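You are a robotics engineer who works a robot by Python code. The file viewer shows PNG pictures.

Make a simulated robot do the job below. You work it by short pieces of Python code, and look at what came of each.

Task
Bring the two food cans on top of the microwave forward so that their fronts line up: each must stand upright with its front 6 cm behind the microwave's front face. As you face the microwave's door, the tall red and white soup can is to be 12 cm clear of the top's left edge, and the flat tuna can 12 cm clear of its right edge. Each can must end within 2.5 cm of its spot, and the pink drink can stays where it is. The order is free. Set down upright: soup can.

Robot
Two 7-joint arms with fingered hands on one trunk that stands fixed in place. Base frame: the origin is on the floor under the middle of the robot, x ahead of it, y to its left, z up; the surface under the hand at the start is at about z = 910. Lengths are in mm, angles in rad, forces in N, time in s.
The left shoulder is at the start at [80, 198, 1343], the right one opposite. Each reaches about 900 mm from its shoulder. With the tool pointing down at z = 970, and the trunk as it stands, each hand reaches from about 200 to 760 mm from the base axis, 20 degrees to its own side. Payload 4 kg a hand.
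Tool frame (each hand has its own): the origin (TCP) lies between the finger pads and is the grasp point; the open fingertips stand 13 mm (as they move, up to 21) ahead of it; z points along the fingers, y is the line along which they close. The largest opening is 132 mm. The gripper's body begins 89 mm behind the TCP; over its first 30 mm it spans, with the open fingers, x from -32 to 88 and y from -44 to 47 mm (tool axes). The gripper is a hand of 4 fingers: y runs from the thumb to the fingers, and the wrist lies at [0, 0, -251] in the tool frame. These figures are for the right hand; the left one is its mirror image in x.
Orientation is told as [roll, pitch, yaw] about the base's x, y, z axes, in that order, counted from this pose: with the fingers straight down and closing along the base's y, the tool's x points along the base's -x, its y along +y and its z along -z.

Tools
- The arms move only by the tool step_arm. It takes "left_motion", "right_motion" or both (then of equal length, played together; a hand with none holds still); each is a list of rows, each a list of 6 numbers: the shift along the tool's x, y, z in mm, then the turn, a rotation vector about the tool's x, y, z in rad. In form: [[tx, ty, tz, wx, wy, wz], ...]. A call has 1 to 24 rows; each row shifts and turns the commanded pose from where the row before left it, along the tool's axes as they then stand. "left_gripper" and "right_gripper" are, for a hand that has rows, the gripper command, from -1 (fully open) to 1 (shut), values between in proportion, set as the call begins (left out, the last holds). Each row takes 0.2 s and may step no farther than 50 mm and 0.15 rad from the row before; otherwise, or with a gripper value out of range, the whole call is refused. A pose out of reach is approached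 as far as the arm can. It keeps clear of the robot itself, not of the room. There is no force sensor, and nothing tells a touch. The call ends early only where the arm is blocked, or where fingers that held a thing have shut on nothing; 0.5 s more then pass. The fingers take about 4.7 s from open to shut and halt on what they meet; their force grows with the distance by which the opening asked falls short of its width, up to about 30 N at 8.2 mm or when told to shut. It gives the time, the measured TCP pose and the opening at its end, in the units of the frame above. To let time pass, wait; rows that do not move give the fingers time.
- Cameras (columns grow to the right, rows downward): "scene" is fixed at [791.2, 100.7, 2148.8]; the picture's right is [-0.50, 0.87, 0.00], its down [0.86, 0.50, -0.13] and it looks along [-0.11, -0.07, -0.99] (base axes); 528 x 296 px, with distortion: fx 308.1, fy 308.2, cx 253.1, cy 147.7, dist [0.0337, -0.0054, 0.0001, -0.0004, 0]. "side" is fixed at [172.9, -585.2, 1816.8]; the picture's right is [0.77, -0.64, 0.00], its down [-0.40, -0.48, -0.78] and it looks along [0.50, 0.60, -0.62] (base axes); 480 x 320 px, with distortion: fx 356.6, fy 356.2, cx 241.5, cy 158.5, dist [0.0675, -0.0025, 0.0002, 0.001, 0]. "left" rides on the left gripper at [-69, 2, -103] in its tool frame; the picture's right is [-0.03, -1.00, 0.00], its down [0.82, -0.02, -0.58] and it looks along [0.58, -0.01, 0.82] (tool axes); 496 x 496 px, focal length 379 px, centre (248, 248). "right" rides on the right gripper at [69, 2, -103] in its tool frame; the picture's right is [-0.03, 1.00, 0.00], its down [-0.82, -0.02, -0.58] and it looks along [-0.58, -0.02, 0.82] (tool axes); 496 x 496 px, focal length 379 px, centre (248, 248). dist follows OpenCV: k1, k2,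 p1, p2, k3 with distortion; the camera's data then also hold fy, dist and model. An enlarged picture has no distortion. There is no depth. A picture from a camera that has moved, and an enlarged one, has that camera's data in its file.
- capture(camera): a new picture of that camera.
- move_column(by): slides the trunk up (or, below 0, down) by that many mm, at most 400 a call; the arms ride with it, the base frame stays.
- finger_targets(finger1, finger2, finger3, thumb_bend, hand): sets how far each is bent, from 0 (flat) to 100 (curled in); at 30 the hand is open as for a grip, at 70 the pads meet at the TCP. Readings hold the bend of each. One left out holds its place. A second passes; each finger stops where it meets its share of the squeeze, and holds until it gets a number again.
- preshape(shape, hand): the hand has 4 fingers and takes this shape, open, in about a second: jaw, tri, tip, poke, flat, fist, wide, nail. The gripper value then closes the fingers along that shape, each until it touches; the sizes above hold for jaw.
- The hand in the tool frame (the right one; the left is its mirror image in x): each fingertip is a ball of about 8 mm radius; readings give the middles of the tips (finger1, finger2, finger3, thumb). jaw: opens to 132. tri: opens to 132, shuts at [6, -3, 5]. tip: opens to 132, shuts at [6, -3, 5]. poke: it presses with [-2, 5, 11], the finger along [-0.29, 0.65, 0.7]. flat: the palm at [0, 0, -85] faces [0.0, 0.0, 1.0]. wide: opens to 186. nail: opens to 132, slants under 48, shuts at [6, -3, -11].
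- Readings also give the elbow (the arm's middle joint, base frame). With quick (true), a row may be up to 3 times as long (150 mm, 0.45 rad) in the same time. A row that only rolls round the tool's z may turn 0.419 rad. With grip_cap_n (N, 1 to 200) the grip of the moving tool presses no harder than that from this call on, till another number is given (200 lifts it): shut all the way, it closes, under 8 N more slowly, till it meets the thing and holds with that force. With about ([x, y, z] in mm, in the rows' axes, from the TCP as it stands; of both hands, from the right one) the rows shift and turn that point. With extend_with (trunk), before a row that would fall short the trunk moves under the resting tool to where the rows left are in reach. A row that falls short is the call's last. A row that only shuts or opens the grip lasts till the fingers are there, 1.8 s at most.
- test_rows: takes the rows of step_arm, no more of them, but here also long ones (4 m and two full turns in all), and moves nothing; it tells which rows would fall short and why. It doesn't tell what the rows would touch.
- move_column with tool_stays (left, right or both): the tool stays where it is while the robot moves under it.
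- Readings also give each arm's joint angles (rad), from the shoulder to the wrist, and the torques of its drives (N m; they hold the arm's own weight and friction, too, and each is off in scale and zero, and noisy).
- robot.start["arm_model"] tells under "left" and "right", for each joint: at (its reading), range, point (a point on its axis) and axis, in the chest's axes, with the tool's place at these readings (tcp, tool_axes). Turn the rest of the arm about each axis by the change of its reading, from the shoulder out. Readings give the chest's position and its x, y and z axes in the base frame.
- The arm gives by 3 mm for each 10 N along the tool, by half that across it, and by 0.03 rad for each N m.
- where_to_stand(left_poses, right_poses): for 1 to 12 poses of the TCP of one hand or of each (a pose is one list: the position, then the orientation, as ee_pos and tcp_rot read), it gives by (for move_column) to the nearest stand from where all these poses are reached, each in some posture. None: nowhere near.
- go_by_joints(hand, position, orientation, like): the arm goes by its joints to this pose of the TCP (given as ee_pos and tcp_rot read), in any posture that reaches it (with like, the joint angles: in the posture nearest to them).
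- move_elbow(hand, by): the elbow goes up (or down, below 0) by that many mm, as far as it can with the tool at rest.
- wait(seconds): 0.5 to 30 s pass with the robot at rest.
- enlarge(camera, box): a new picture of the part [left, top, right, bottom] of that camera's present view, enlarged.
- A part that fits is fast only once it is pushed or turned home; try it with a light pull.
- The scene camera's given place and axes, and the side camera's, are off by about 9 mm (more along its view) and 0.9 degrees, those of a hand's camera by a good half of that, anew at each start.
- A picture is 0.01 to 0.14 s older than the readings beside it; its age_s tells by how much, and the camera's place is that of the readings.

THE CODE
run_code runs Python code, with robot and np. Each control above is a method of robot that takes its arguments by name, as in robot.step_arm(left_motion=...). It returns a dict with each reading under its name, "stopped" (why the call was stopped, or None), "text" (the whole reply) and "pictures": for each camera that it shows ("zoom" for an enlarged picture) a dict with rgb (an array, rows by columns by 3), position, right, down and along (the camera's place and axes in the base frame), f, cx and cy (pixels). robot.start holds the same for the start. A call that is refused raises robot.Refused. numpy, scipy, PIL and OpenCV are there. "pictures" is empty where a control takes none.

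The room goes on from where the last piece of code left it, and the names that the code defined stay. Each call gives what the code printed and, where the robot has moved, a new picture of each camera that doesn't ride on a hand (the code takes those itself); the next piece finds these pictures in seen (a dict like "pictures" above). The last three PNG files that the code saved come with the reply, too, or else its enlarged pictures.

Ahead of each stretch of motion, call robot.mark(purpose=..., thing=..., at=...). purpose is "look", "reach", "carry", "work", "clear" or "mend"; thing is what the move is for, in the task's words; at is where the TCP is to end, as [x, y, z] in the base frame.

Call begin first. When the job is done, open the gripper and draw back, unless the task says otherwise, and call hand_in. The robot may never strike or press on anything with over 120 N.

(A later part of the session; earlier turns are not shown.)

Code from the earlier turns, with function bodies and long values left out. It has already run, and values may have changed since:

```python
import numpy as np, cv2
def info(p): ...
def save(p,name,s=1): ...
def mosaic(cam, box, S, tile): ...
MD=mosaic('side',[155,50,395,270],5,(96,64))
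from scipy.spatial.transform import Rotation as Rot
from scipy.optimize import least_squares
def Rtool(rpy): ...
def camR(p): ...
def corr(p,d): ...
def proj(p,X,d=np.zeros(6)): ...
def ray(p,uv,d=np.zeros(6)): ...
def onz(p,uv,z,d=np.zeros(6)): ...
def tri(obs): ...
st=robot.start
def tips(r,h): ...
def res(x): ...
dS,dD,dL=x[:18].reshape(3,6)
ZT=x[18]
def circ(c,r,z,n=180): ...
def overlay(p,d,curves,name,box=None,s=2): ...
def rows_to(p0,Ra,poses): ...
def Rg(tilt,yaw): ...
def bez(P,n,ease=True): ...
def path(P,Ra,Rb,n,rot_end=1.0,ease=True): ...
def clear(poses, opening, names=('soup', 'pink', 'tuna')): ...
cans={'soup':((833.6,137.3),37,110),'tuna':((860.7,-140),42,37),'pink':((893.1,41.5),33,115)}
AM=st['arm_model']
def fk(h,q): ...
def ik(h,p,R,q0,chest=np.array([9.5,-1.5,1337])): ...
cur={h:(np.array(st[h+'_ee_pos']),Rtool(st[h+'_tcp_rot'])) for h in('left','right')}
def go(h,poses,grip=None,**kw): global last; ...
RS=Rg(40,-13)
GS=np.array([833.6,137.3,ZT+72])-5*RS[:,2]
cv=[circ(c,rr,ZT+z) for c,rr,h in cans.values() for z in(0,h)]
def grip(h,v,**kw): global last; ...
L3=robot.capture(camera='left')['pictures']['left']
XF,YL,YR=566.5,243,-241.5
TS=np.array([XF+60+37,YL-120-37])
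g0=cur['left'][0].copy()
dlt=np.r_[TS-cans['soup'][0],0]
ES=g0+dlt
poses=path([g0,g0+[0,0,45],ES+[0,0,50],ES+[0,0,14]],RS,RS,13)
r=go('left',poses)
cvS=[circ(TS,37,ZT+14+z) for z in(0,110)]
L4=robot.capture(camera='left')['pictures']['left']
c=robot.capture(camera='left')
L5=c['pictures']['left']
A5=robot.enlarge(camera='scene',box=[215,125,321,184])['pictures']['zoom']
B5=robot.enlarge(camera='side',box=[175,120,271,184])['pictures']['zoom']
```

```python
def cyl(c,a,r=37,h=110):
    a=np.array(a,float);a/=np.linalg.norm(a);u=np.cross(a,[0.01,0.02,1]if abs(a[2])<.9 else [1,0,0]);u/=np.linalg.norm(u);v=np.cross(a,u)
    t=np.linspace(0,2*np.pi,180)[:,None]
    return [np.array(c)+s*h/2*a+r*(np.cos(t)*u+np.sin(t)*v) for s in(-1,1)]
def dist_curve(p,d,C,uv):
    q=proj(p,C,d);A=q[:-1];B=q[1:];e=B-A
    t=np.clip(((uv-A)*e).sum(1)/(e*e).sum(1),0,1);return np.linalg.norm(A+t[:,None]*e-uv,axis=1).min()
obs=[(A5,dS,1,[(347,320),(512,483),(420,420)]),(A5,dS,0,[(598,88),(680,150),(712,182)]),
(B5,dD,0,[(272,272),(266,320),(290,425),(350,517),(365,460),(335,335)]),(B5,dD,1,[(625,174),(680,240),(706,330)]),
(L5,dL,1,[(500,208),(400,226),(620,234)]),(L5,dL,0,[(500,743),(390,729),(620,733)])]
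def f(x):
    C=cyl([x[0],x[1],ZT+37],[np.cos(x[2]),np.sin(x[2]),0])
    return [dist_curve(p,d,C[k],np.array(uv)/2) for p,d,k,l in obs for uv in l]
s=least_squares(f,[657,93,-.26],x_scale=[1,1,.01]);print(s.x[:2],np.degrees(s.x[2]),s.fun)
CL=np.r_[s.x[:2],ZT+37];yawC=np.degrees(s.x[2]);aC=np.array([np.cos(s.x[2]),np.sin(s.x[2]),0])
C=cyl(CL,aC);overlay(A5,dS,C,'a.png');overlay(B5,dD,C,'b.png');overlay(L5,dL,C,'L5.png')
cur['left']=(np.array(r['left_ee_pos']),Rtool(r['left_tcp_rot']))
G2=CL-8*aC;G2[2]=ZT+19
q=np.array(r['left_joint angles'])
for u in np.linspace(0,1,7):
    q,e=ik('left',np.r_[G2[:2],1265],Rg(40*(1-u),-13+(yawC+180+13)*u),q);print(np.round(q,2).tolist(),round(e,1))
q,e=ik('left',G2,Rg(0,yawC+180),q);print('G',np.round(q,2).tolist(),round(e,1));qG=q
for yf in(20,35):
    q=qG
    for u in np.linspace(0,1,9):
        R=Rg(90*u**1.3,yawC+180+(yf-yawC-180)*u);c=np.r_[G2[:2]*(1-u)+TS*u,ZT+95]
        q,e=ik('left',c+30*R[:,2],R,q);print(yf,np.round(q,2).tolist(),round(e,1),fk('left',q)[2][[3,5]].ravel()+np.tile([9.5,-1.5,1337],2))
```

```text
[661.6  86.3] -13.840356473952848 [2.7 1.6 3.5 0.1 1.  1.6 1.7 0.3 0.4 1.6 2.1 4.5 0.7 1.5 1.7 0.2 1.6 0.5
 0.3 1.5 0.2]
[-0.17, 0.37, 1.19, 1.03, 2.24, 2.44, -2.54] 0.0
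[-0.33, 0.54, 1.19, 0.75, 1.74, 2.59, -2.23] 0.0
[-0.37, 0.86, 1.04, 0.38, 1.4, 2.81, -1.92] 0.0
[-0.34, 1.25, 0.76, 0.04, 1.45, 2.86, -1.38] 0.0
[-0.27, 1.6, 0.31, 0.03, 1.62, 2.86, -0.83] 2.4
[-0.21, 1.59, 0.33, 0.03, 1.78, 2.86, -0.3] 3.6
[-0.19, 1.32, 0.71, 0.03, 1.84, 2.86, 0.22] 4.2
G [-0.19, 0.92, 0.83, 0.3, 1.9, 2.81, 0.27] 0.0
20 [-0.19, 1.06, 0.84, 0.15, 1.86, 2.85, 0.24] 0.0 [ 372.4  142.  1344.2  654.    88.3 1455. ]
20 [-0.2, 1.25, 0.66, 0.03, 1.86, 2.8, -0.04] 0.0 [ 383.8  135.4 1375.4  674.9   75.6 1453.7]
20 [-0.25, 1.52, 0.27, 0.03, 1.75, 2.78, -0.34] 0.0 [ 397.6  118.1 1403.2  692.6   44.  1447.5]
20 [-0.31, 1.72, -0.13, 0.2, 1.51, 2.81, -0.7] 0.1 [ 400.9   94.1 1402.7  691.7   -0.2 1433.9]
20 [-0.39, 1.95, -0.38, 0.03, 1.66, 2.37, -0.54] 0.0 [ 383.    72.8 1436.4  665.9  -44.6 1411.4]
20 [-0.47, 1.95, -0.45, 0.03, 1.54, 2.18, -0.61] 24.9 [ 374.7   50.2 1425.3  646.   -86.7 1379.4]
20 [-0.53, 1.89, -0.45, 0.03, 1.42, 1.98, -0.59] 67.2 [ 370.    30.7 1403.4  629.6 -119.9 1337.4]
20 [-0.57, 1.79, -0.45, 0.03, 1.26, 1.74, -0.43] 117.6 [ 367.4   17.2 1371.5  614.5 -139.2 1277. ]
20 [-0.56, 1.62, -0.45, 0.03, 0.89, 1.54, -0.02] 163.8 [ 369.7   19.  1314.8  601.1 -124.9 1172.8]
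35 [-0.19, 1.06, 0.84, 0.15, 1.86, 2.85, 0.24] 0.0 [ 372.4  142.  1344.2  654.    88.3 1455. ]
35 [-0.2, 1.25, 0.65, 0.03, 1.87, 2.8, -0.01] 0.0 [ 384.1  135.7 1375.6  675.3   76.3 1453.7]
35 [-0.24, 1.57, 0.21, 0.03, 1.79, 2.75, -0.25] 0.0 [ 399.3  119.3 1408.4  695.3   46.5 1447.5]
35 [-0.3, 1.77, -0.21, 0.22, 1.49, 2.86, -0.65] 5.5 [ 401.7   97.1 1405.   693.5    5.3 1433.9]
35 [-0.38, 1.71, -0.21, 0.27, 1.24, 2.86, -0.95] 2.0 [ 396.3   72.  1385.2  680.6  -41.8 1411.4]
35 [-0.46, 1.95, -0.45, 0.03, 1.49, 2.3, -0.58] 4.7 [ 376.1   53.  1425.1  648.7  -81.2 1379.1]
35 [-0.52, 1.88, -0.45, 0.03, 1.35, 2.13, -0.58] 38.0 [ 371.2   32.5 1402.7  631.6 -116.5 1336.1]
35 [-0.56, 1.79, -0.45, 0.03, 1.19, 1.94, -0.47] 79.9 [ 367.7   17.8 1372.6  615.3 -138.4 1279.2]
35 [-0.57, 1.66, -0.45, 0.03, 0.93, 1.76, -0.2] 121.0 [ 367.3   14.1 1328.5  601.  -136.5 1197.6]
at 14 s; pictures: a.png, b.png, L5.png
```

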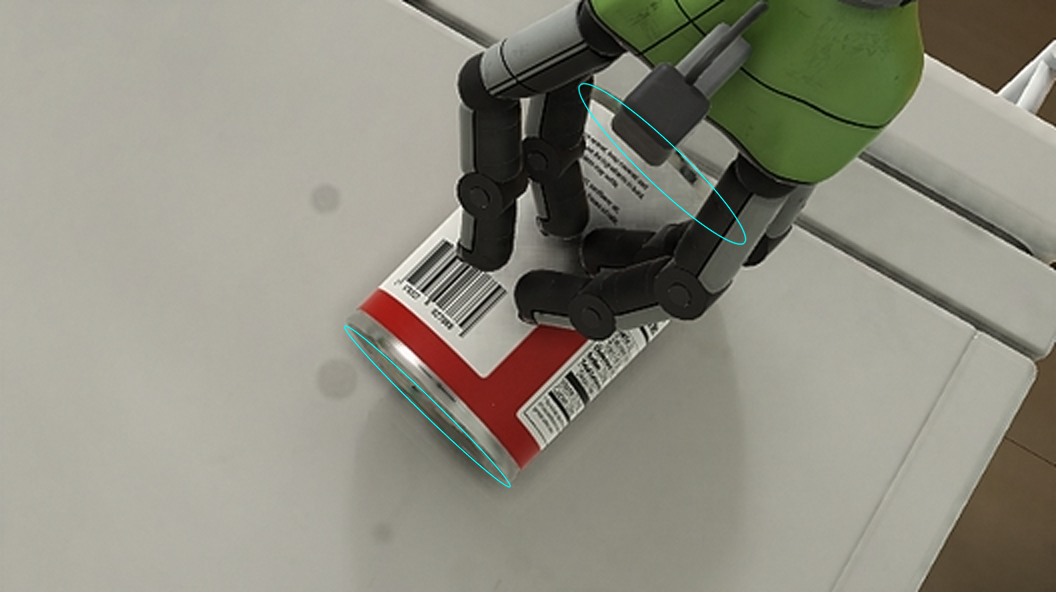

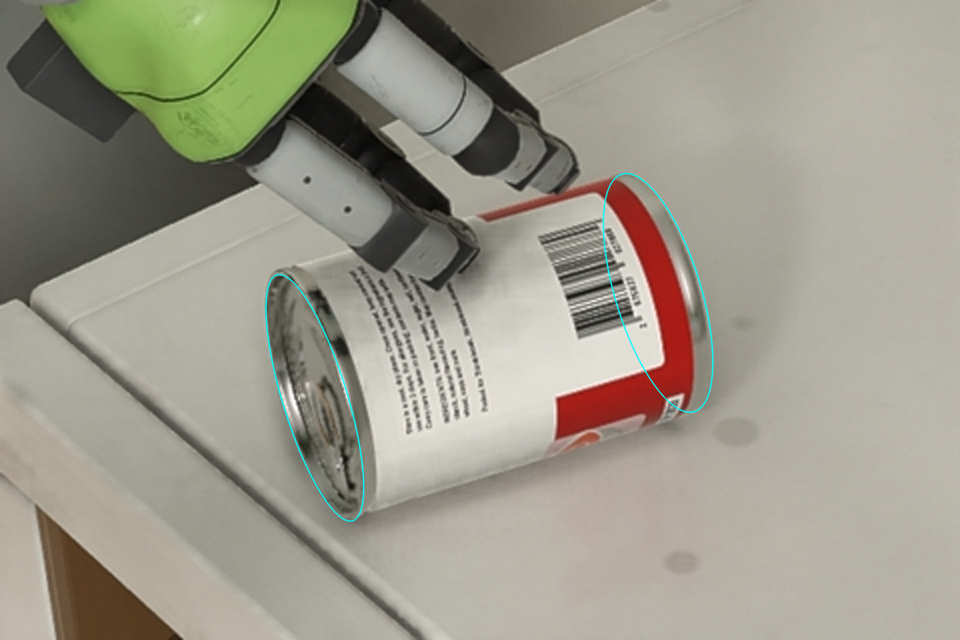

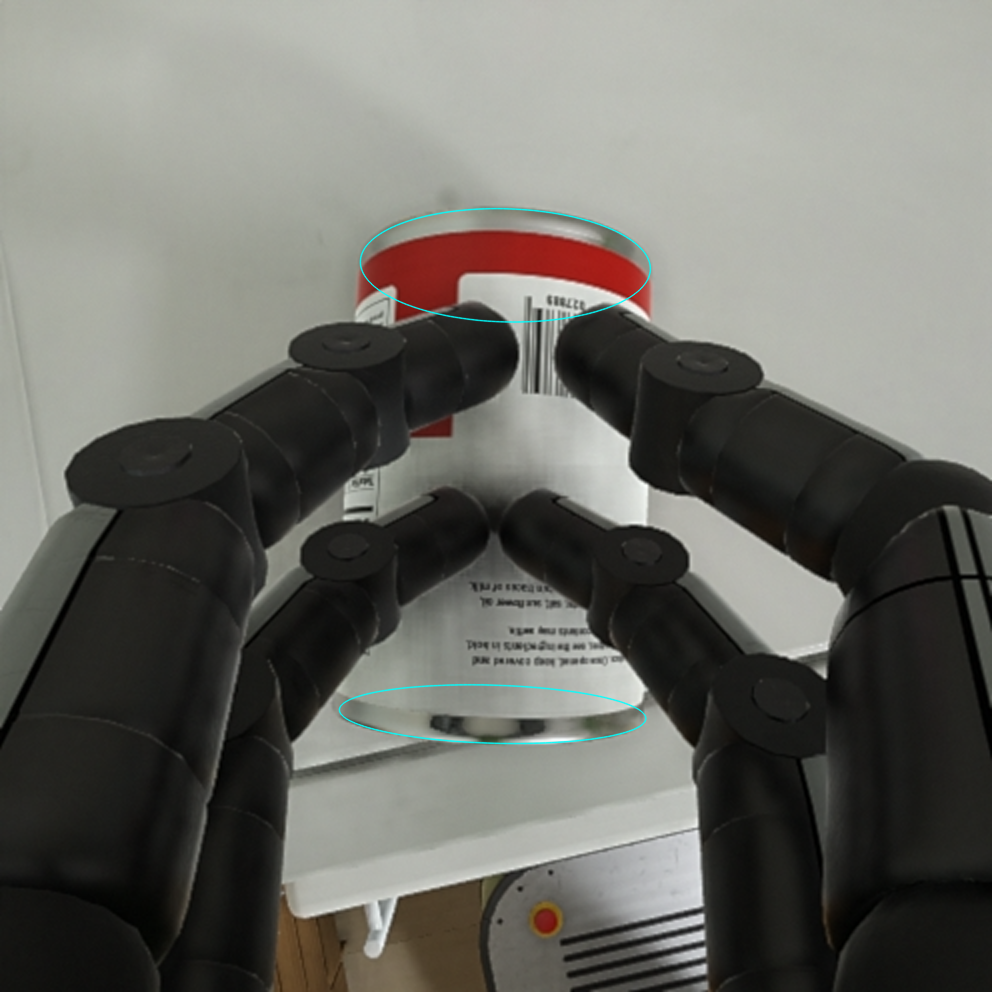

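```python
def Rz(d): return Rot.from_euler('z',d,degrees=True).as_matrix()
def ik(h,p,R,q0,chest=np.array([9.5,-1.5,1337])):
    lo,hi=np.array(AM[h]['range']).T
    def f(q):
        a,b,_=fk(h,q);return np.r_[a+chest-p,300*Rot.from_matrix(b.T@R).as_rotvec(),1*(q-q0),2*(q[2]-q[3])]
    s=least_squares(f,np.clip(q0,lo+1e-3,hi-1e-3),bounds=(lo,hi));return s.x,np.linalg.norm(s.fun[:6])
def handpts(opening,side=-1):
    h=opening/2+8;B=[]
    for sx in(-18,18):
        for sy in(-1,1):
            for (y,z,r) in((h,5,9),(h+12,-15,11),(min(h+22,80),-35,11),(min(h+26,72),-55,13),(35,-88,13)):B.append((sx,sy*y,z,r))
    for sx in(-25,25):
        for sy in(-35,35):B+= [(sx,sy,-98,12),(sx,sy,-130,12)]
    B+=[(side*72,0,-110,22),(-side*42,0,-130,15),(-side*42,0,-160,15),(0,0,-185,42),(0,0,-251,50)]
    return np.array(B,float)
def dcyl(W,c,a,r=37,h=110):
    d=W-c;t=d@a;rad=np.linalg.norm(d-np.outer(t,a),axis=1)-r;ax=np.abs(t)-h/2
    return np.where((rad>0)&(ax>0),np.hypot(rad,ax),np.maximum(rad,ax))
sm=lambda u:0.4*u+0.6*u*u*(3-2*u)
p0,Rc=cur['left'];H2=np.r_[G2[:2],1245];RG2=Rg(0,yawC+180)
ph1=[(p0+[0,0,12],Rc)]
n=23
for i in range(1,n+1):
    u=i/n;z=np.interp(u,[0,.1,.25,.5,.75,1],[p0[2]+12,1265,1274,1272,1258,1245])
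    ph1.append((np.r_[p0[:2]*(1-u)+H2[:2]*u,z],Rg(40.5*(1-u),-13.6)@Rz(-(yawC+180+13.6)*u)))
B=handpts(132)
print([round((dcyl(p+B[:,:3]@R.T,CL,aC)-B[:,3]).min()) for p,R in ph1])
print(max(np.linalg.norm(w[3:]) for w in rows_to(p0,Rc,ph1)))
print(robot.test_rows(left_motion=rows_to(p0,Rc,ph1))['text'])
for yf in(15,25,35):
    ph2=[];q=qG
    for u in np.linspace(0,1,11):
        R=Rg(90*u,yf)@Rz(-(yawC+180-yf)*(1-u));c=np.r_[G2[:2]*(1-u)+TS*u,ZT+np.interp(u,[0,.3,.7,1],[60,90,95,80])]
        ph2.append((c+30*R[:,2],R));q,e=ik('left',*ph2[-1],q)
        Bq=handpts(50);W=ph2[-1][0]+Bq[:,:3]@R.T
        print(yf,np.round(q,2).tolist(),round(e,1),fk('left',q)[2][[3,5]].ravel()+np.tile([9.5,-1.5,1337],2),round((W[:,2]-Bq[:,3]).min()-ZT),round(np.vstack(cyl(c+8*R[:,0],R[:,0]))[:,2].min()-ZT))
    pe,Re=ph2[-1]
    seq=ph1[3::4]+[(G2,RG2)]+ph2+[(pe-[0,0,17],Re),(pe-110*Re[:,2]+[0,0,10],Re)]
    print(robot.test_rows(left_motion=rows_to(p0,Rc,seq))['text'])
```

```text
[48, 47, 45, 40, 35, 30, 26, 22, 21, 21, 23, 26, 27, 27, 27, 29, 30, 33, 36, 40, 44, 48, 51, 52]
0.13992161645286316
every row is in reach
left fingertips at the last pose, as now bent (base frame): [[635.0, 88.0, 1236.0], [669.0, 75.0, 1234.0], [673.0, 93.0, 1235.0], [640.0, 108.0, 1236.0]]
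15 [-0.19, 0.94, 0.82, 0.29, 1.84, 2.86, 0.22] 0.0 [ 372.8  141.9 1308.1  654.    88.3 1419.9] 16 23
15 [-0.22, 0.79, 0.89, 0.51, 1.76, 2.86, -0.06] 0.0 [ 360.1  136.4 1276.3  621.5   79.1 1427.2] 21 28
15 [-0.25, 0.7, 0.86, 0.78, 1.7, 2.84, -0.33] 0.0 [ 352.4  129.7 1243.4  589.8   70.1 1429.2] 26 36
15 [-0.28, 0.59, 0.9, 0.91, 1.79, 2.63, -0.43] 0.0 [ 338.4  124.6 1222.2  559.8   61.5 1425.9] 33 47
15 [-0.31, 0.45, 0.98, 1.0, 1.9, 2.39, -0.51] 0.0 [ 317.9  122.2 1199.6  532.1   53.6 1409. ] 34 54
15 [-0.34, 0.31, 1.05, 1.07, 1.98, 2.15, -0.62] 0.0 [ 295.2  122.1 1178.7  507.5   46.5 1387.7] 33 45
15 [-0.37, 0.18, 1.11, 1.12, 2.03, 1.91, -0.73] 0.0 [ 271.8  124.1 1159.4  486.7   40.4 1362.5] 34 35
15 [-0.4, 0.05, 1.15, 1.16, 2.05, 1.68, -0.83] 0.0 [ 248.7  128.3 1142.2  470.1   35.5 1334.1] 37 27
15 [-0.42, -0.07, 1.17, 1.18, 2.04, 1.42, -0.92] 0.0 [ 225.1  134.9 1125.3  458.2   31.8 1297. ] 38 17
15 [-0.43, -0.17, 1.17, 1.18, 1.98, 1.19, -0.97] 0.0 [ 205.6  141.8 1111.8  451.3   29.5 1258.2] 43 14
15 [-0.43, -0.23, 1.15, 1.16, 1.84, 0.98, -0.98] 0.0 [ 191.9  147.5 1100.9  449.7   28.6 1218.5] 23 17
every row is in reach
left fingertips at the last pose, as now bent (base frame): [[590.0, 70.0, 1242.0], [591.0, 76.0, 1206.0], [594.0, 58.0, 1206.0], [595.0, 51.0, 1242.0]]
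25 [-0.19, 0.94, 0.82, 0.29, 1.84, 2.86, 0.22] 0.0 [ 372.8  141.9 1308.1  654.    88.3 1419.9] 16 23
25 [-0.23, 0.81, 0.89, 0.48, 1.74, 2.86, -0.05] 0.0 [ 360.6  133.6 1280.1  623.6   73.4 1427.2] 21 29
25 [-0.26, 0.72, 0.85, 0.74, 1.62, 2.86, -0.33] 0.0 [ 353.7  124.  1248.9  593.9   58.9 1429.2] 26 38
25 [-0.31, 0.63, 0.87, 0.88, 1.67, 2.68, -0.44] 0.0 [ 341.4  115.9 1228.2  565.8   45.1 1425.9] 34 50
25 [-0.35, 0.51, 0.94, 0.96, 1.75, 2.44, -0.51] 0.0 [ 322.5  110.9 1206.5  539.9   32.3 1409. ] 34 51
25 [-0.39, 0.38, 1.0, 1.02, 1.8, 2.21, -0.6] 0.0 [ 301.9  108.5 1186.3  516.9   20.9 1387.7] 33 42
25 [-0.42, 0.26, 1.05, 1.06, 1.82, 1.99, -0.69] 0.0 [ 280.9  108.6 1167.4  497.4   11.1 1362.5] 34 32
25 [-0.45, 0.15, 1.08, 1.09, 1.82, 1.78, -0.78] 0.0 [ 260.6  111.2 1150.2  481.9    3.2 1334.1] 38 26
25 [-0.48, 0.04, 1.1, 1.11, 1.79, 1.56, -0.85] 0.0 [ 240.1  116.7 1132.7  470.8   -2.7 1297. ] 39 17
25 [-0.49, -0.04, 1.1, 1.1, 1.71, 1.36, -0.9] 0.0 [ 223.2  122.9 1118.3  464.4   -6.3 1258.2] 44 14
25 [-0.5, -0.1, 1.07, 1.08, 1.58, 1.19, -0.91] 0.0 [ 211.2  128.6 1106.6  462.9   -7.7 1218.5] 23 17
every row is in reach
left fingertips at the last pose, as now bent (base frame): [[594.0, 58.0, 1242.0], [593.0, 63.0, 1206.0], [600.0, 46.0, 1206.0], [602.0, 40.0, 1242.0]]
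35 [-0.19, 0.94, 0.82, 0.29, 1.84, 2.86, 0.22] 0.0 [ 372.8  141.9 1308.1  654.    88.3 1419.9] 16 23
35 [-0.23, 0.83, 0.89, 0.45, 1.71, 2.86, -0.03] 0.0 [ 361.5  131.1 1285.   626.6   68.2 1427.2] 21 30
35 [-0.28, 0.75, 0.86, 0.67, 1.57, 2.86, -0.3] 0.0 [ 354.5  119.2 1258.2  599.9   48.6 1429.2] 26 39
35 [-0.33, 0.68, 0.84, 0.82, 1.55, 2.73, -0.45] 0.0 [ 345.2  108.1 1236.8  574.5   29.9 1425.9] 35 52
35 [-0.38, 0.58, 0.89, 0.9, 1.6, 2.5, -0.51] 0.0 [ 329.   100.5 1215.8  551.2   12.7 1409. ] 33 47
35 [-0.42, 0.47, 0.94, 0.95, 1.63, 2.29, -0.59] 0.0 [ 310.8   95.7 1196.7  530.5   -2.7 1387.7] 32 39
35 [-0.46, 0.37, 0.97, 0.98, 1.63, 2.09, -0.67] 0.0 [ 292.6   93.7 1178.5  513.   -15.9 1362.5] 34 31
35 [-0.49, 0.27, 1.0, 1.01, 1.61, 1.9, -0.75] 0.0 [ 275.3   94.2 1161.6  499.1  -26.6 1334.1] 39 25
35 [-0.52, 0.18, 1.01, 1.02, 1.56, 1.72, -0.81] 0.0 [ 257.9   97.9 1143.8  489.2  -34.4 1297. ] 40 17
35 [-0.53, 0.11, 1.0, 1.01, 1.48, 1.55, -0.86] 0.0 [ 243.7  102.8 1128.8  483.5  -39.3 1258.2] 44 14
35 [-0.54, 0.06, 0.98, 0.98, 1.36, 1.42, -0.9] 0.0 [ 233.6  107.9 1116.4  482.2  -41.1 1218.5] 23 17
every row is in reach
left fingertips at the last pose, as now bent (base frame): [[600.0, 46.0, 1242.0], [598.0, 51.0, 1206.0], [608.0, 36.0, 1206.0], [611.0, 29.0, 1242.0]]
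at 14 s; pictures: scene, side
```

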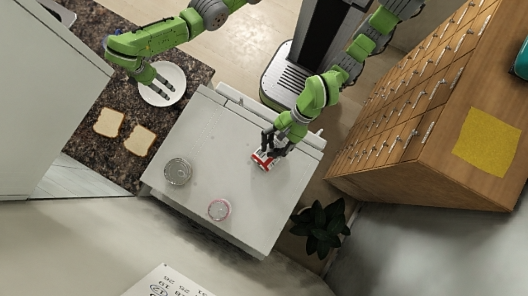

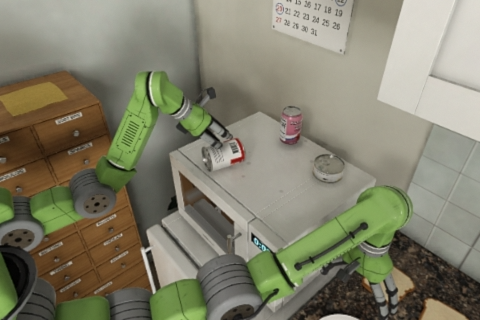

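```python
robot.mark(purpose='mend',thing='soup can',at=G2.tolist())
r=go('left',ph1,grip=-0.85)
C=cyl(CL,aC)
L6=robot.capture(camera='left')['pictures']['left'];overlay(L6,dL,C,'L6.png')
A6=robot.enlarge(camera='scene',box=[215,125,321,184])['pictures']['zoom'];overlay(A6,dS,C,'a.png')
B6=robot.enlarge(camera='side',box=[160,100,280,180])['pictures']['zoom'];overlay(B6,dD,C,'b.png')
```

```text
stopped None cmd [ 653.8   88.2 1245. ] {'clock': 18.8, 'left_ee_pos': [654.6, 87.4, 1240.5], 'left_tcp_rot': [0.007, -0.004, 2.906], 'left_opening': 119.8, 'left_shape': 'jaw', 'left_bend': [33.0, 33.0, 33.0, 34.0], 'left_fingertips': [[-18.4, 69.3, 4.7], [18.1, 69.0, 5.0], [18.0, -68.8, 4.5], [-18.6, -69.0, 5.6]], 'left_joint angles': [-0.187, 1.189, 0.803, 0.073, 1.829, 2.885, 0.206], 'left_joint torques': [0.26, 19.47, 11.05, 5.69, 0.02, 0.06, -0.11], 'left_elbow': [370.5, 142.8, 1383.4], "left joints allow a turn about the tool's z of": [3.142, -2.793], 'chest position': [4.5, -0.9, 1342.2]}
at 19 s; pictures: scene, side, L6.png, a.png, b.png
```

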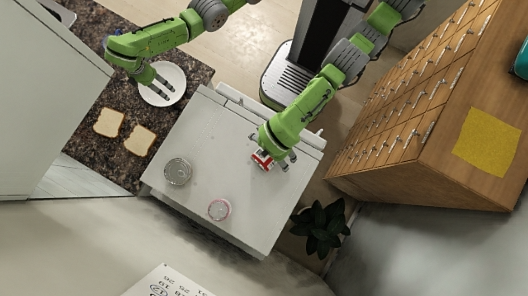

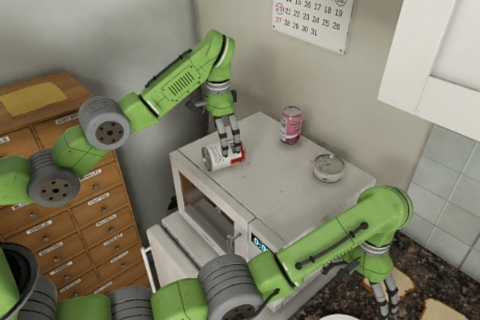

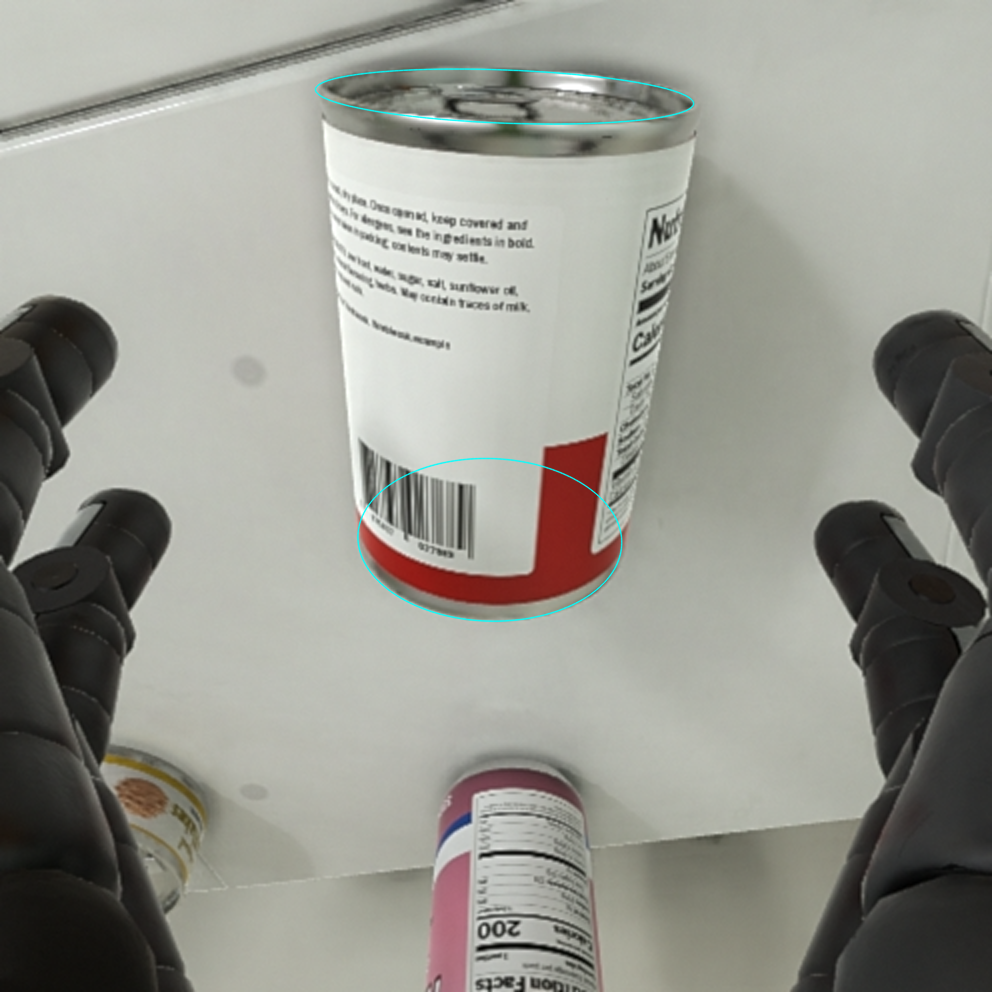

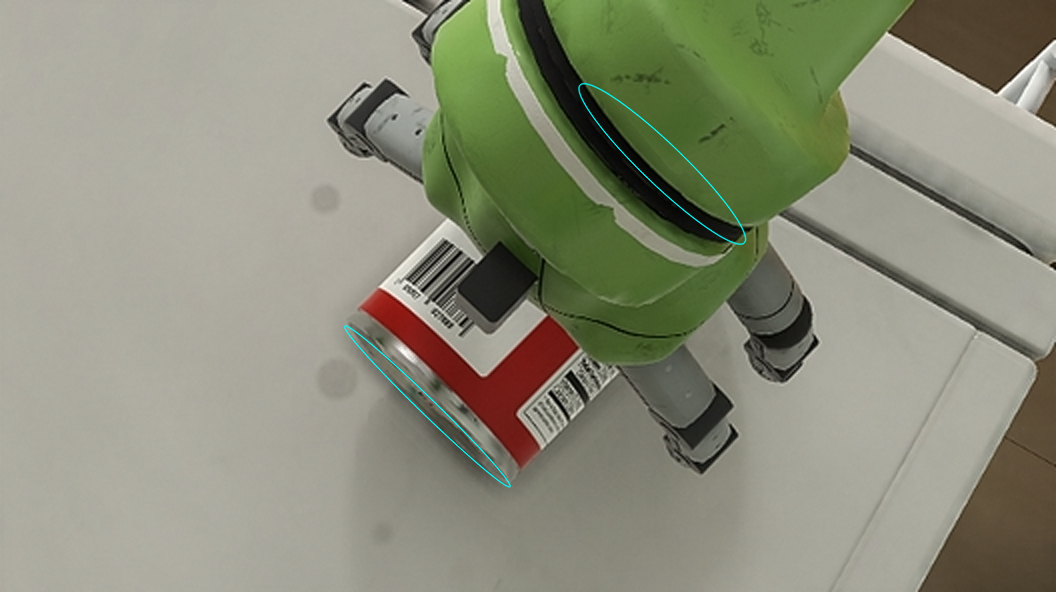

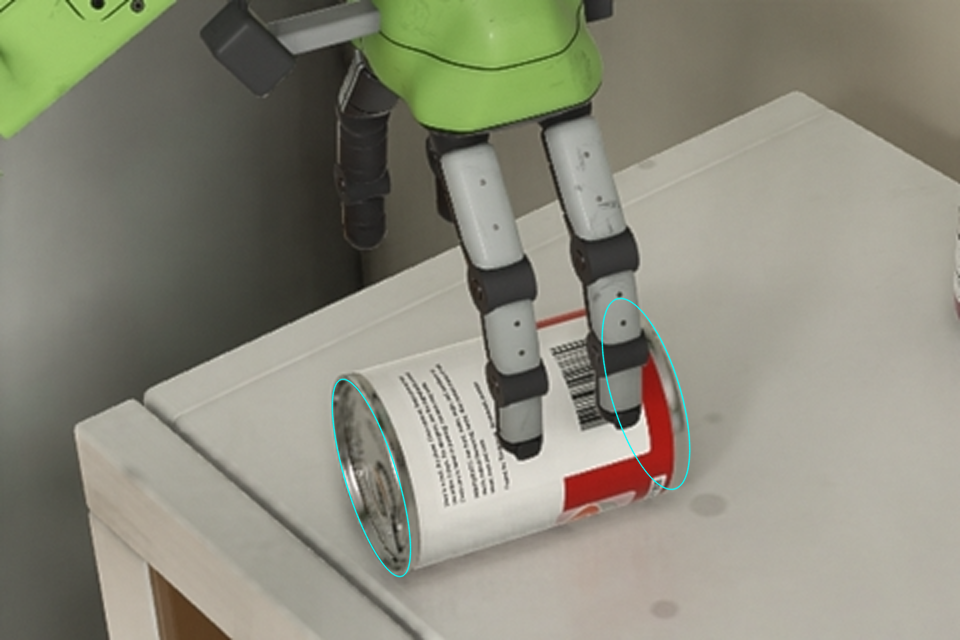

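```python
import re,ast
def cmdpos(h,r):
    t=robot.test_rows(**{h+'_motion':[[0]*6]})['text']
    T=np.array(ast.literal_eval(t[t.index('[['):]));F=np.array(r[h+'_fingertips'])
    return T.mean(0)-cur[h][1]@F.mean(0)
pc=cmdpos('left',r);print(pc,r['left_ee_pos'])
cur['left']=(np.array(r['left_ee_pos']),cur['left'][1])
r=go('left',path([cur['left'][0],G2],RG2,RG2,6))
L7=robot.capture(camera='left')['pictures']['left'];overlay(L7,dL,C,'L7.png')
B7=robot.enlarge(camera='side',box=[175,120,271,184])['pictures']['zoom'];overlay(B7,dD,C,'b.png')
```

```text
[ 653.5   88.3 1240.5] [654.6, 87.4, 1240.5]
stopped None cmd [ 653.8   88.2 1157.5] {'clock': 20.5, 'left_ee_pos': [653.2, 89.2, 1157.9], 'left_tcp_rot': [0.006, -0.004, 2.901], 'left_opening': 119.8, 'left_shape': 'jaw', 'left_bend': [33.0, 33.0, 33.0, 34.0], 'left_fingertips': [[-18.4, 69.3, 4.7], [18.1, 69.0, 5.0], [18.0, -68.8, 4.5], [-18.6, -69.0, 5.6]], 'left_joint angles': [-0.185, 0.906, 0.857, 0.283, 1.913, 2.798, 0.283], 'left_joint torques': [0.23, 18.74, 11.26, 5.75, 0.04, 0.05, -0.02], 'left_elbow': [366.8, 142.9, 1303.4], "left joints allow a turn about the tool's z of": [3.491, -2.793], 'chest position': [5.4, -2.4, 1341.4]}
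at 20 s; pictures: scene, side, L7.png, b.png
```

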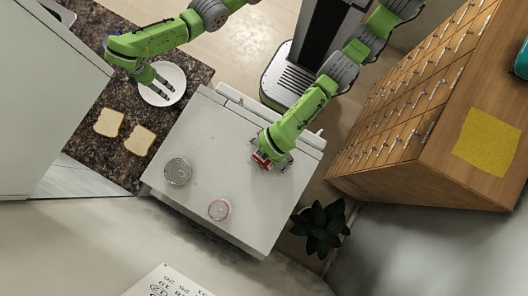

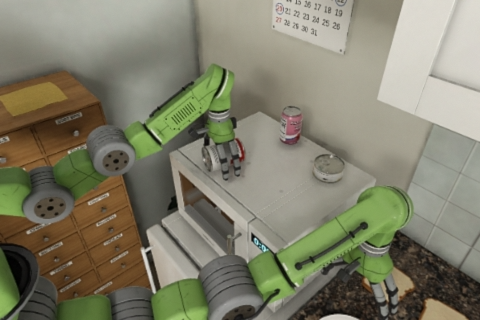

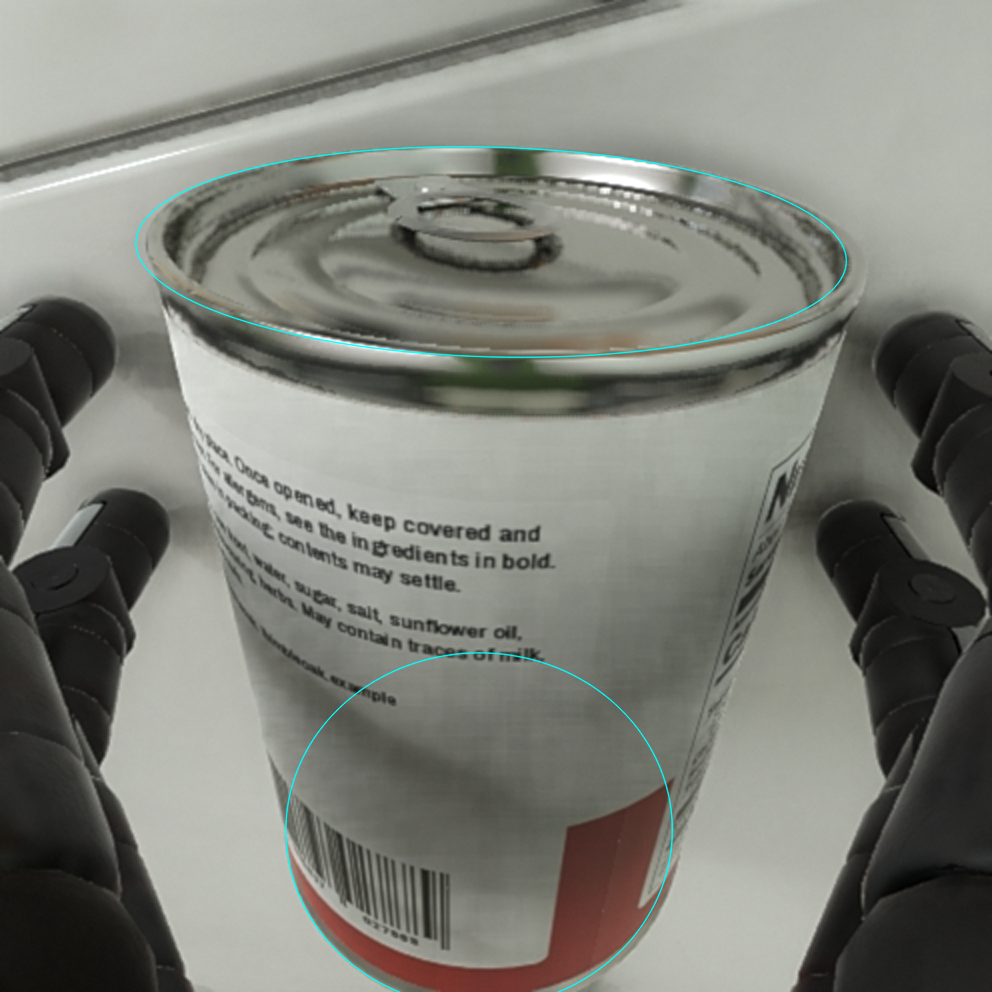

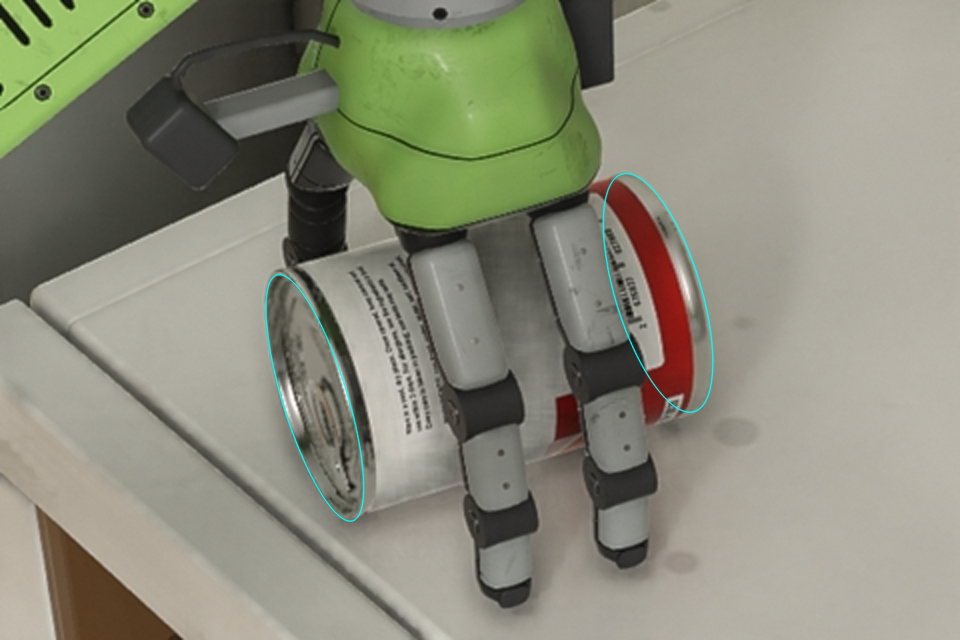

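```python
r=grip('left',1)
L8=robot.capture(camera='left')['pictures']['left'];overlay(L8,dL,C,'L8.png')
B8=robot.enlarge(camera='side',box=[175,120,271,184])['pictures']['zoom'];overlay(B8,dD,C,'b.png')
```

```text
stopped None {'clock': 24.6, 'left_ee_pos': [652.7, 89.0, 1158.1], 'left_tcp_rot': [0.006, -0.004, 2.901], 'left_opening': 36.3, 'left_shape': 'jaw', 'left_bend': [69.0, 69.0, 68.0, 58.0], 'left_fingertips': [[-17.8, 14.4, -0.8], [17.6, 12.6, -1.0], [18.6, -14.7, -1.2], [-18.4, -22.5, 1.8]], 'left_joint angles': [-0.185, 0.899, 0.867, 0.279, 1.909, 2.801, 0.279], 'left_joint torques': [0.15, 21.8, 13.14, 7.07, -0.1, 0.15, -0.07], 'left_elbow': [362.8, 144.3, 1304.1], "left joints allow a turn about the tool's z of": [3.491, -2.793]}
at 25 s; pictures: scene, side, L8.png, b.png
```

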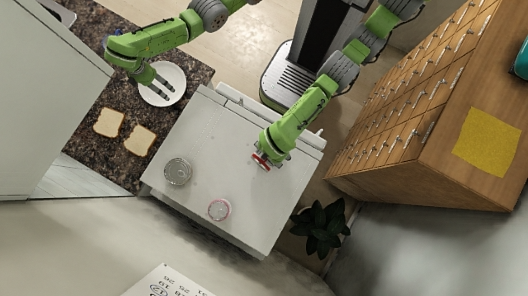

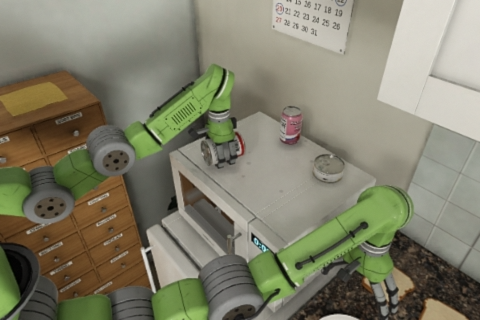

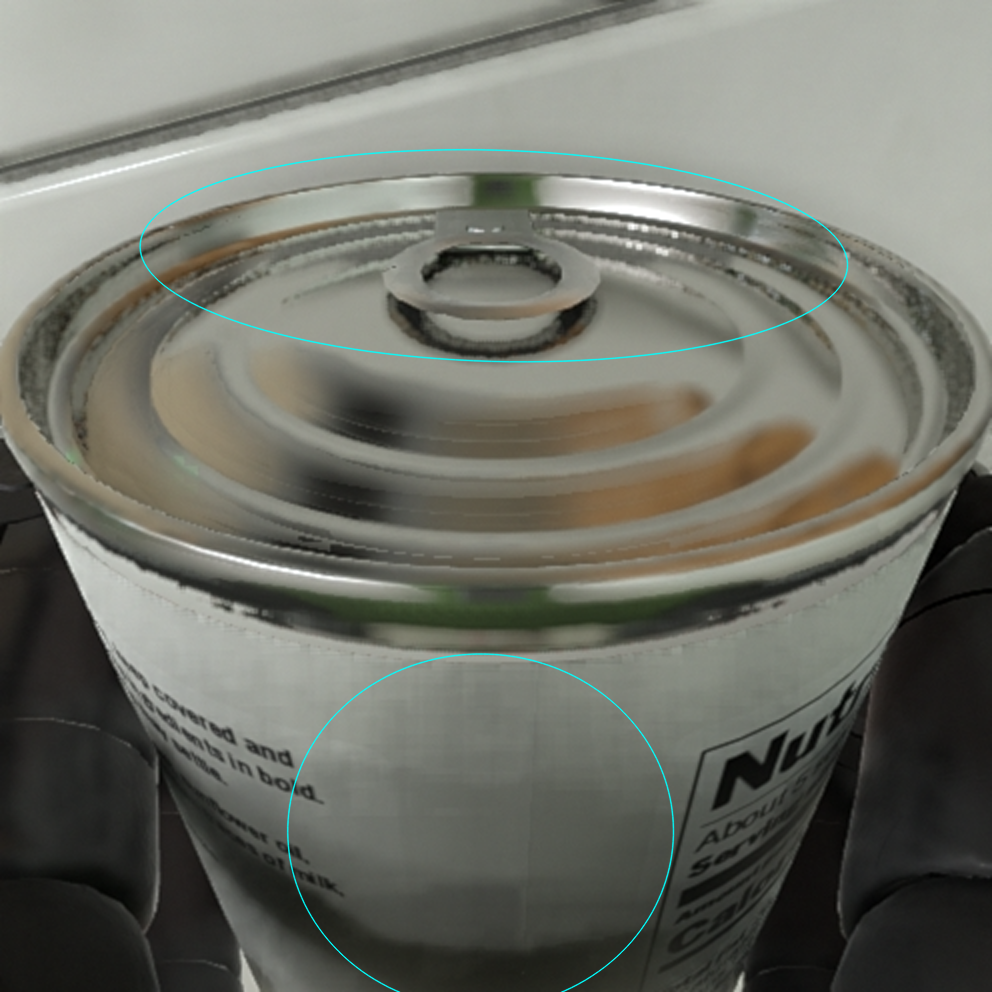

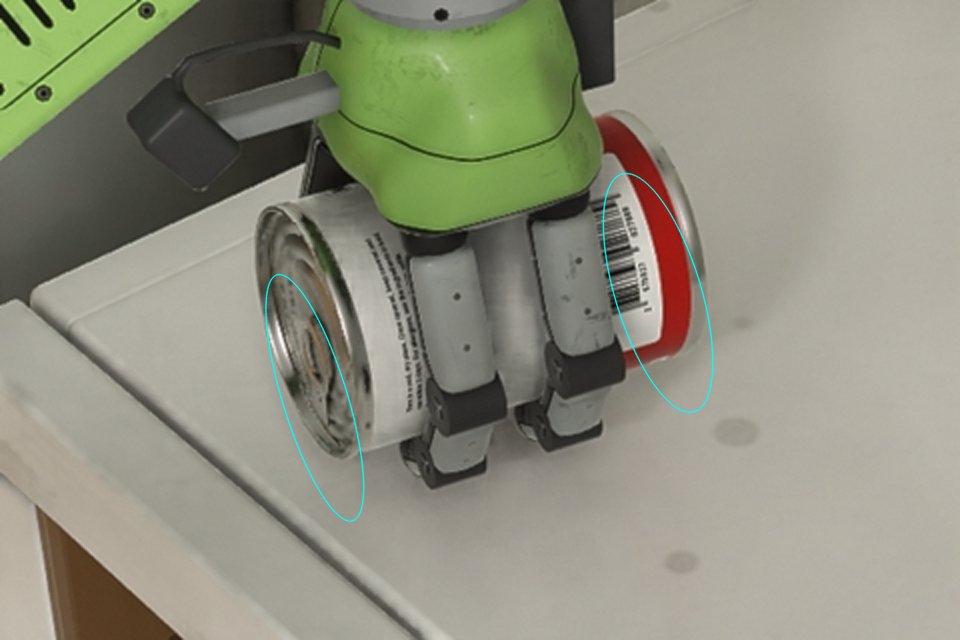

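```python
def meas(r,h): return np.array(r[h+'_ee_pos']),Rtool(r[h+'_tcp_rot'])
pm,Rm=meas(r,'left')
obs=[(L8,dL,0,[(500,172),(250,203),(60,290),(100,507),(300,568),(500,582),(750,557),(930,480),(900,268),(750,205)]),
(B8,dD,0,[(266,207),(255,250),(280,360),(343,458),(360,400),(325,260)]),(B8,dD,1,[(617,110),(675,175),(705,270)])]
def cin(x): return cyl(pm+Rm@x[:3],Rm@np.array([1,x[3],x[4]]),37.3)
def f(x):
    C=cin(x);return [dist_curve(p,d,C[k],np.array(uv)/2)/(3 if p is L8 else 1.5) for p,d,k,l in obs for uv in l]
s=least_squares(f,[8,0,-48,0,0],x_scale=[1,1,1,.01,.01]);print(s.x[:3],np.degrees(s.x[3:]),s.fun)
cT=np.array([8,0,-48.]);yf=20
Bp=np.array([(sx,sy*y,z,rr) for sx in(-18,18) for sy in(-1,1) for y,z,rr in((18,0,10),(35,-12,12),(52,-45,13),(35,-88,13))]+handpts(50)[20:].tolist())
n=24;ph2=[];g0=cur['left'][0]+RG2@cT
for i in range(1,n+1):
    t=i/n;u=0.6*t+0.4*t*t*(3-2*t)
    R=Rg(90*u,yf)@Rz(-(yawC+180-yf)*(1-u))
    hz=(g0[2]-ZT)*(1-t)+(55+12)*t+23*np.sin(np.pi*t)**.8 if i<n else 67
    c=np.r_[g0[:2]*(1-u)+TS*u,ZT+hz];p=c-R@cT;ph2.append((p,R));W=p+Bp[:,:3]@R.T
    low=np.where(W[:,0]+Bp[:,3]>XF-5,W[:,2]-Bp[:,3],9e9)
    print(i,p,round(low.min()-ZT),low.argmin(),round(np.vstack(cyl(c,R[:,0]))[:,2].min()-ZT))
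rows=rows_to(*cur['left'],ph2);print(max(np.linalg.norm(w[3:]) for w in rows),robot.test_rows(left_motion=rows)['text'])
```

```text
[  8.6  -0.9 -39.4] [-1.4  1.3] [0.4 0.  0.1 0.9 0.5 1.1 0.1 0.8 0.2 0.  0.2 0.4 1.5 0.4 0.6 1.8 0.1 1.7
 0.8]
1 [ 655.9   89.5 1161.8] 12 4 33
2 [ 658.4   90.8 1165. ] 14 4 34
3 [ 661.2   92.4 1167.9] 16 4 35
4 [ 664.3   94.  1170.8] 17 4 37
5 [ 667.7   95.6 1173.6] 19 4 38
6 [ 671.3   97.3 1176.5] 20 4 40
7 [ 675.    99.  1179.5] 22 4 43
8 [ 678.8  100.6 1182.7] 24 4 46
9 [ 682.7  102.1 1185.9] 27 5 49
10 [ 686.4  103.5 1189.3] 27 13 51
11 [ 690.   104.6 1192.8] 27 13 47
12 [ 693.4  105.5 1196.3] 27 13 42
13 [ 696.4  106.2 1199.7] 27 13 38
14 [ 699.2  106.7 1203.1] 28 13 33
15 [ 701.6  106.9 1206.2] 29 13 28
16 [ 703.5  106.8 1209.1] 31 13 24
17 [ 705.2  106.6 1211.6] 33 13 21
18 [ 706.4  106.2 1213.7] 35 13 18
19 [ 707.3  105.7 1215.4] 38 13 16
20 [ 708.   105.1 1216.5] 41 13 15
21 [ 708.4  104.4 1217. ] 42 25 15
22 [ 708.6  103.7 1216.9] 34 25 14
23 [ 708.6  103.  1216. ] 26 25 14
24 [ 708.6  102.4 1213.5] 18 25 12
0.14958893567603052 every row is in reach
left fingertips at the last pose, as now bent (base frame): [[702.0, 116.0, 1231.0], [702.0, 115.0, 1195.0], [712.0, 89.0, 1195.0], [717.0, 83.0, 1232.0]]
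at 25 s; pictures: scene, side
```

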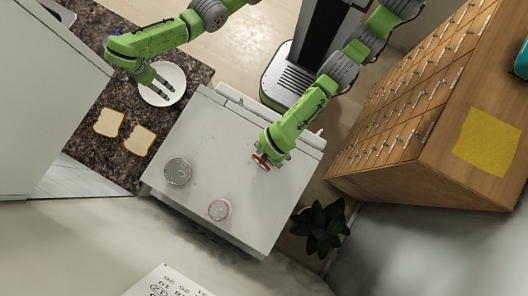

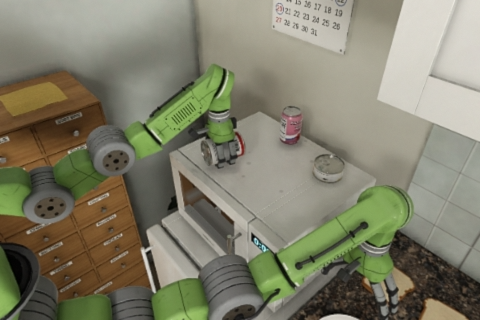

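```python
def toolray(p,uv,d,pose):
    c,v=ray(p,uv,d);return pose[1].T@(c-pose[0]),pose[1].T@v
pose6=(np.array([654.6,87.4,1240.5]),Rtool([0.007,-0.004,2.906]));pose0=meas(st,'left')
for uv in((456,290),(492,322),(499,243),(536,276)):
    c,v=toolray(A6,np.array(uv)/2,dS,pose6);print([c+v*(z-c[2])/v[2] for z in(-160,-140)])
for uv in((153,85),(167,93),(160,140),(172,148)):
    c,v=toolray(MD,uv,dD,pose0);print([c+v*(y-c[1])/v[1] for y in(10,-10)])
```

```text
[array([  51. ,    4.3, -160. ]), array([  49. ,    5.6, -140. ])]
[array([  50.6,   -7.7, -160. ]), array([  48.6,   -6.8, -140. ])]
[array([  35. ,    4.7, -160. ]), array([  32.6,    6. , -140. ])]
[array([  34.6,   -7.7, -160. ]), array([  32.2,   -6.8, -140. ])]
[array([  45.1,   10. , -130.8]), array([  56.9,  -10. , -141. ])]
[array([  37. ,   10. , -123.8]), array([  49. ,  -10. , -134.2])]
[array([ 44.7,  10. , -98.7]), array([  56.4,  -10. , -109.7])]
[array([ 37.7,  10. , -91.7]), array([  49.6,  -10. , -102.9])]
at 25 s; pictures: none, as the robot has not moved
```

```python
cT=np.array([8.6,-0.5,-39.5]);ph2=[];g0=cur['left'][0]+RG2@cT
for i in range(1,n+1):
    t=i/n;u=0.62*t+0.38*t*t*(3-2*t)
    R=Rg(90*u,yf)@Rz(-(yawC+180-yf)*(1-u))
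    hz=(g0[2]-ZT)*(1-t)+67*t+24*np.sin(np.pi*t)**.8 if i<n else 67
    c=np.r_[g0[:2]*(1-u)+TS*u,ZT+hz];p=c-R@cT;ph2.append((p,R));W=p+Bp[:,:3]@R.T
    assert (W[:,2]-Bp[:,3]).min()-ZT>10 and np.vstack(cyl(c,R[:,0]))[:,2].min()-ZT>10
robot.mark(purpose='mend',thing='soup can',at=(ph2[-1][0]-[0,0,12]).tolist())
r=go('left',ph2)
pm,Rm=meas(r,'left');C=cyl(pm+Rm@cT,Rm[:,0])
L9=robot.capture(camera='left')['pictures']['left'];overlay(L9,dL,C,'L9.png')
A9=robot.enlarge(camera='scene',box=[215,115,321,174])['pictures']['zoom'];overlay(A9,dS,C,'a.png')
B9=robot.enlarge(camera='side',box=[160,110,265,180])['pictures']['zoom'];overlay(B9,dD,C,'b.png')
```

```text
stopped None cmd [ 700.4  100.  1214.1] {'clock': 30.4, 'left_ee_pos': [699.6, 101.4, 1214.1], 'left_tcp_rot': [0.824, -1.566, -0.472], 'left_opening': 35.9, 'left_shape': 'jaw', 'left_bend': [69.0, 69.0, 68.0, 58.0], 'left_fingertips': [[-18.0, 13.6, -0.1], [18.4, 14.1, 0.2], [18.0, -14.7, 0.0], [-18.3, -21.1, 1.3]], 'left_joint angles': [-0.449, -0.176, 1.183, 1.023, 1.693, 1.049, -0.885], 'left_joint torques': [0.44, 14.58, 14.76, 7.99, -1.18, -1.23, -0.08], 'left_elbow': [200.0, 140.8, 1113.6], "left joints allow a turn about the tool's z of": [2.269, -4.189], 'chest position': [4.3, -1.2, 1338.1]}
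at 30 s; pictures: scene, side, L9.png, a.png, b.png
```

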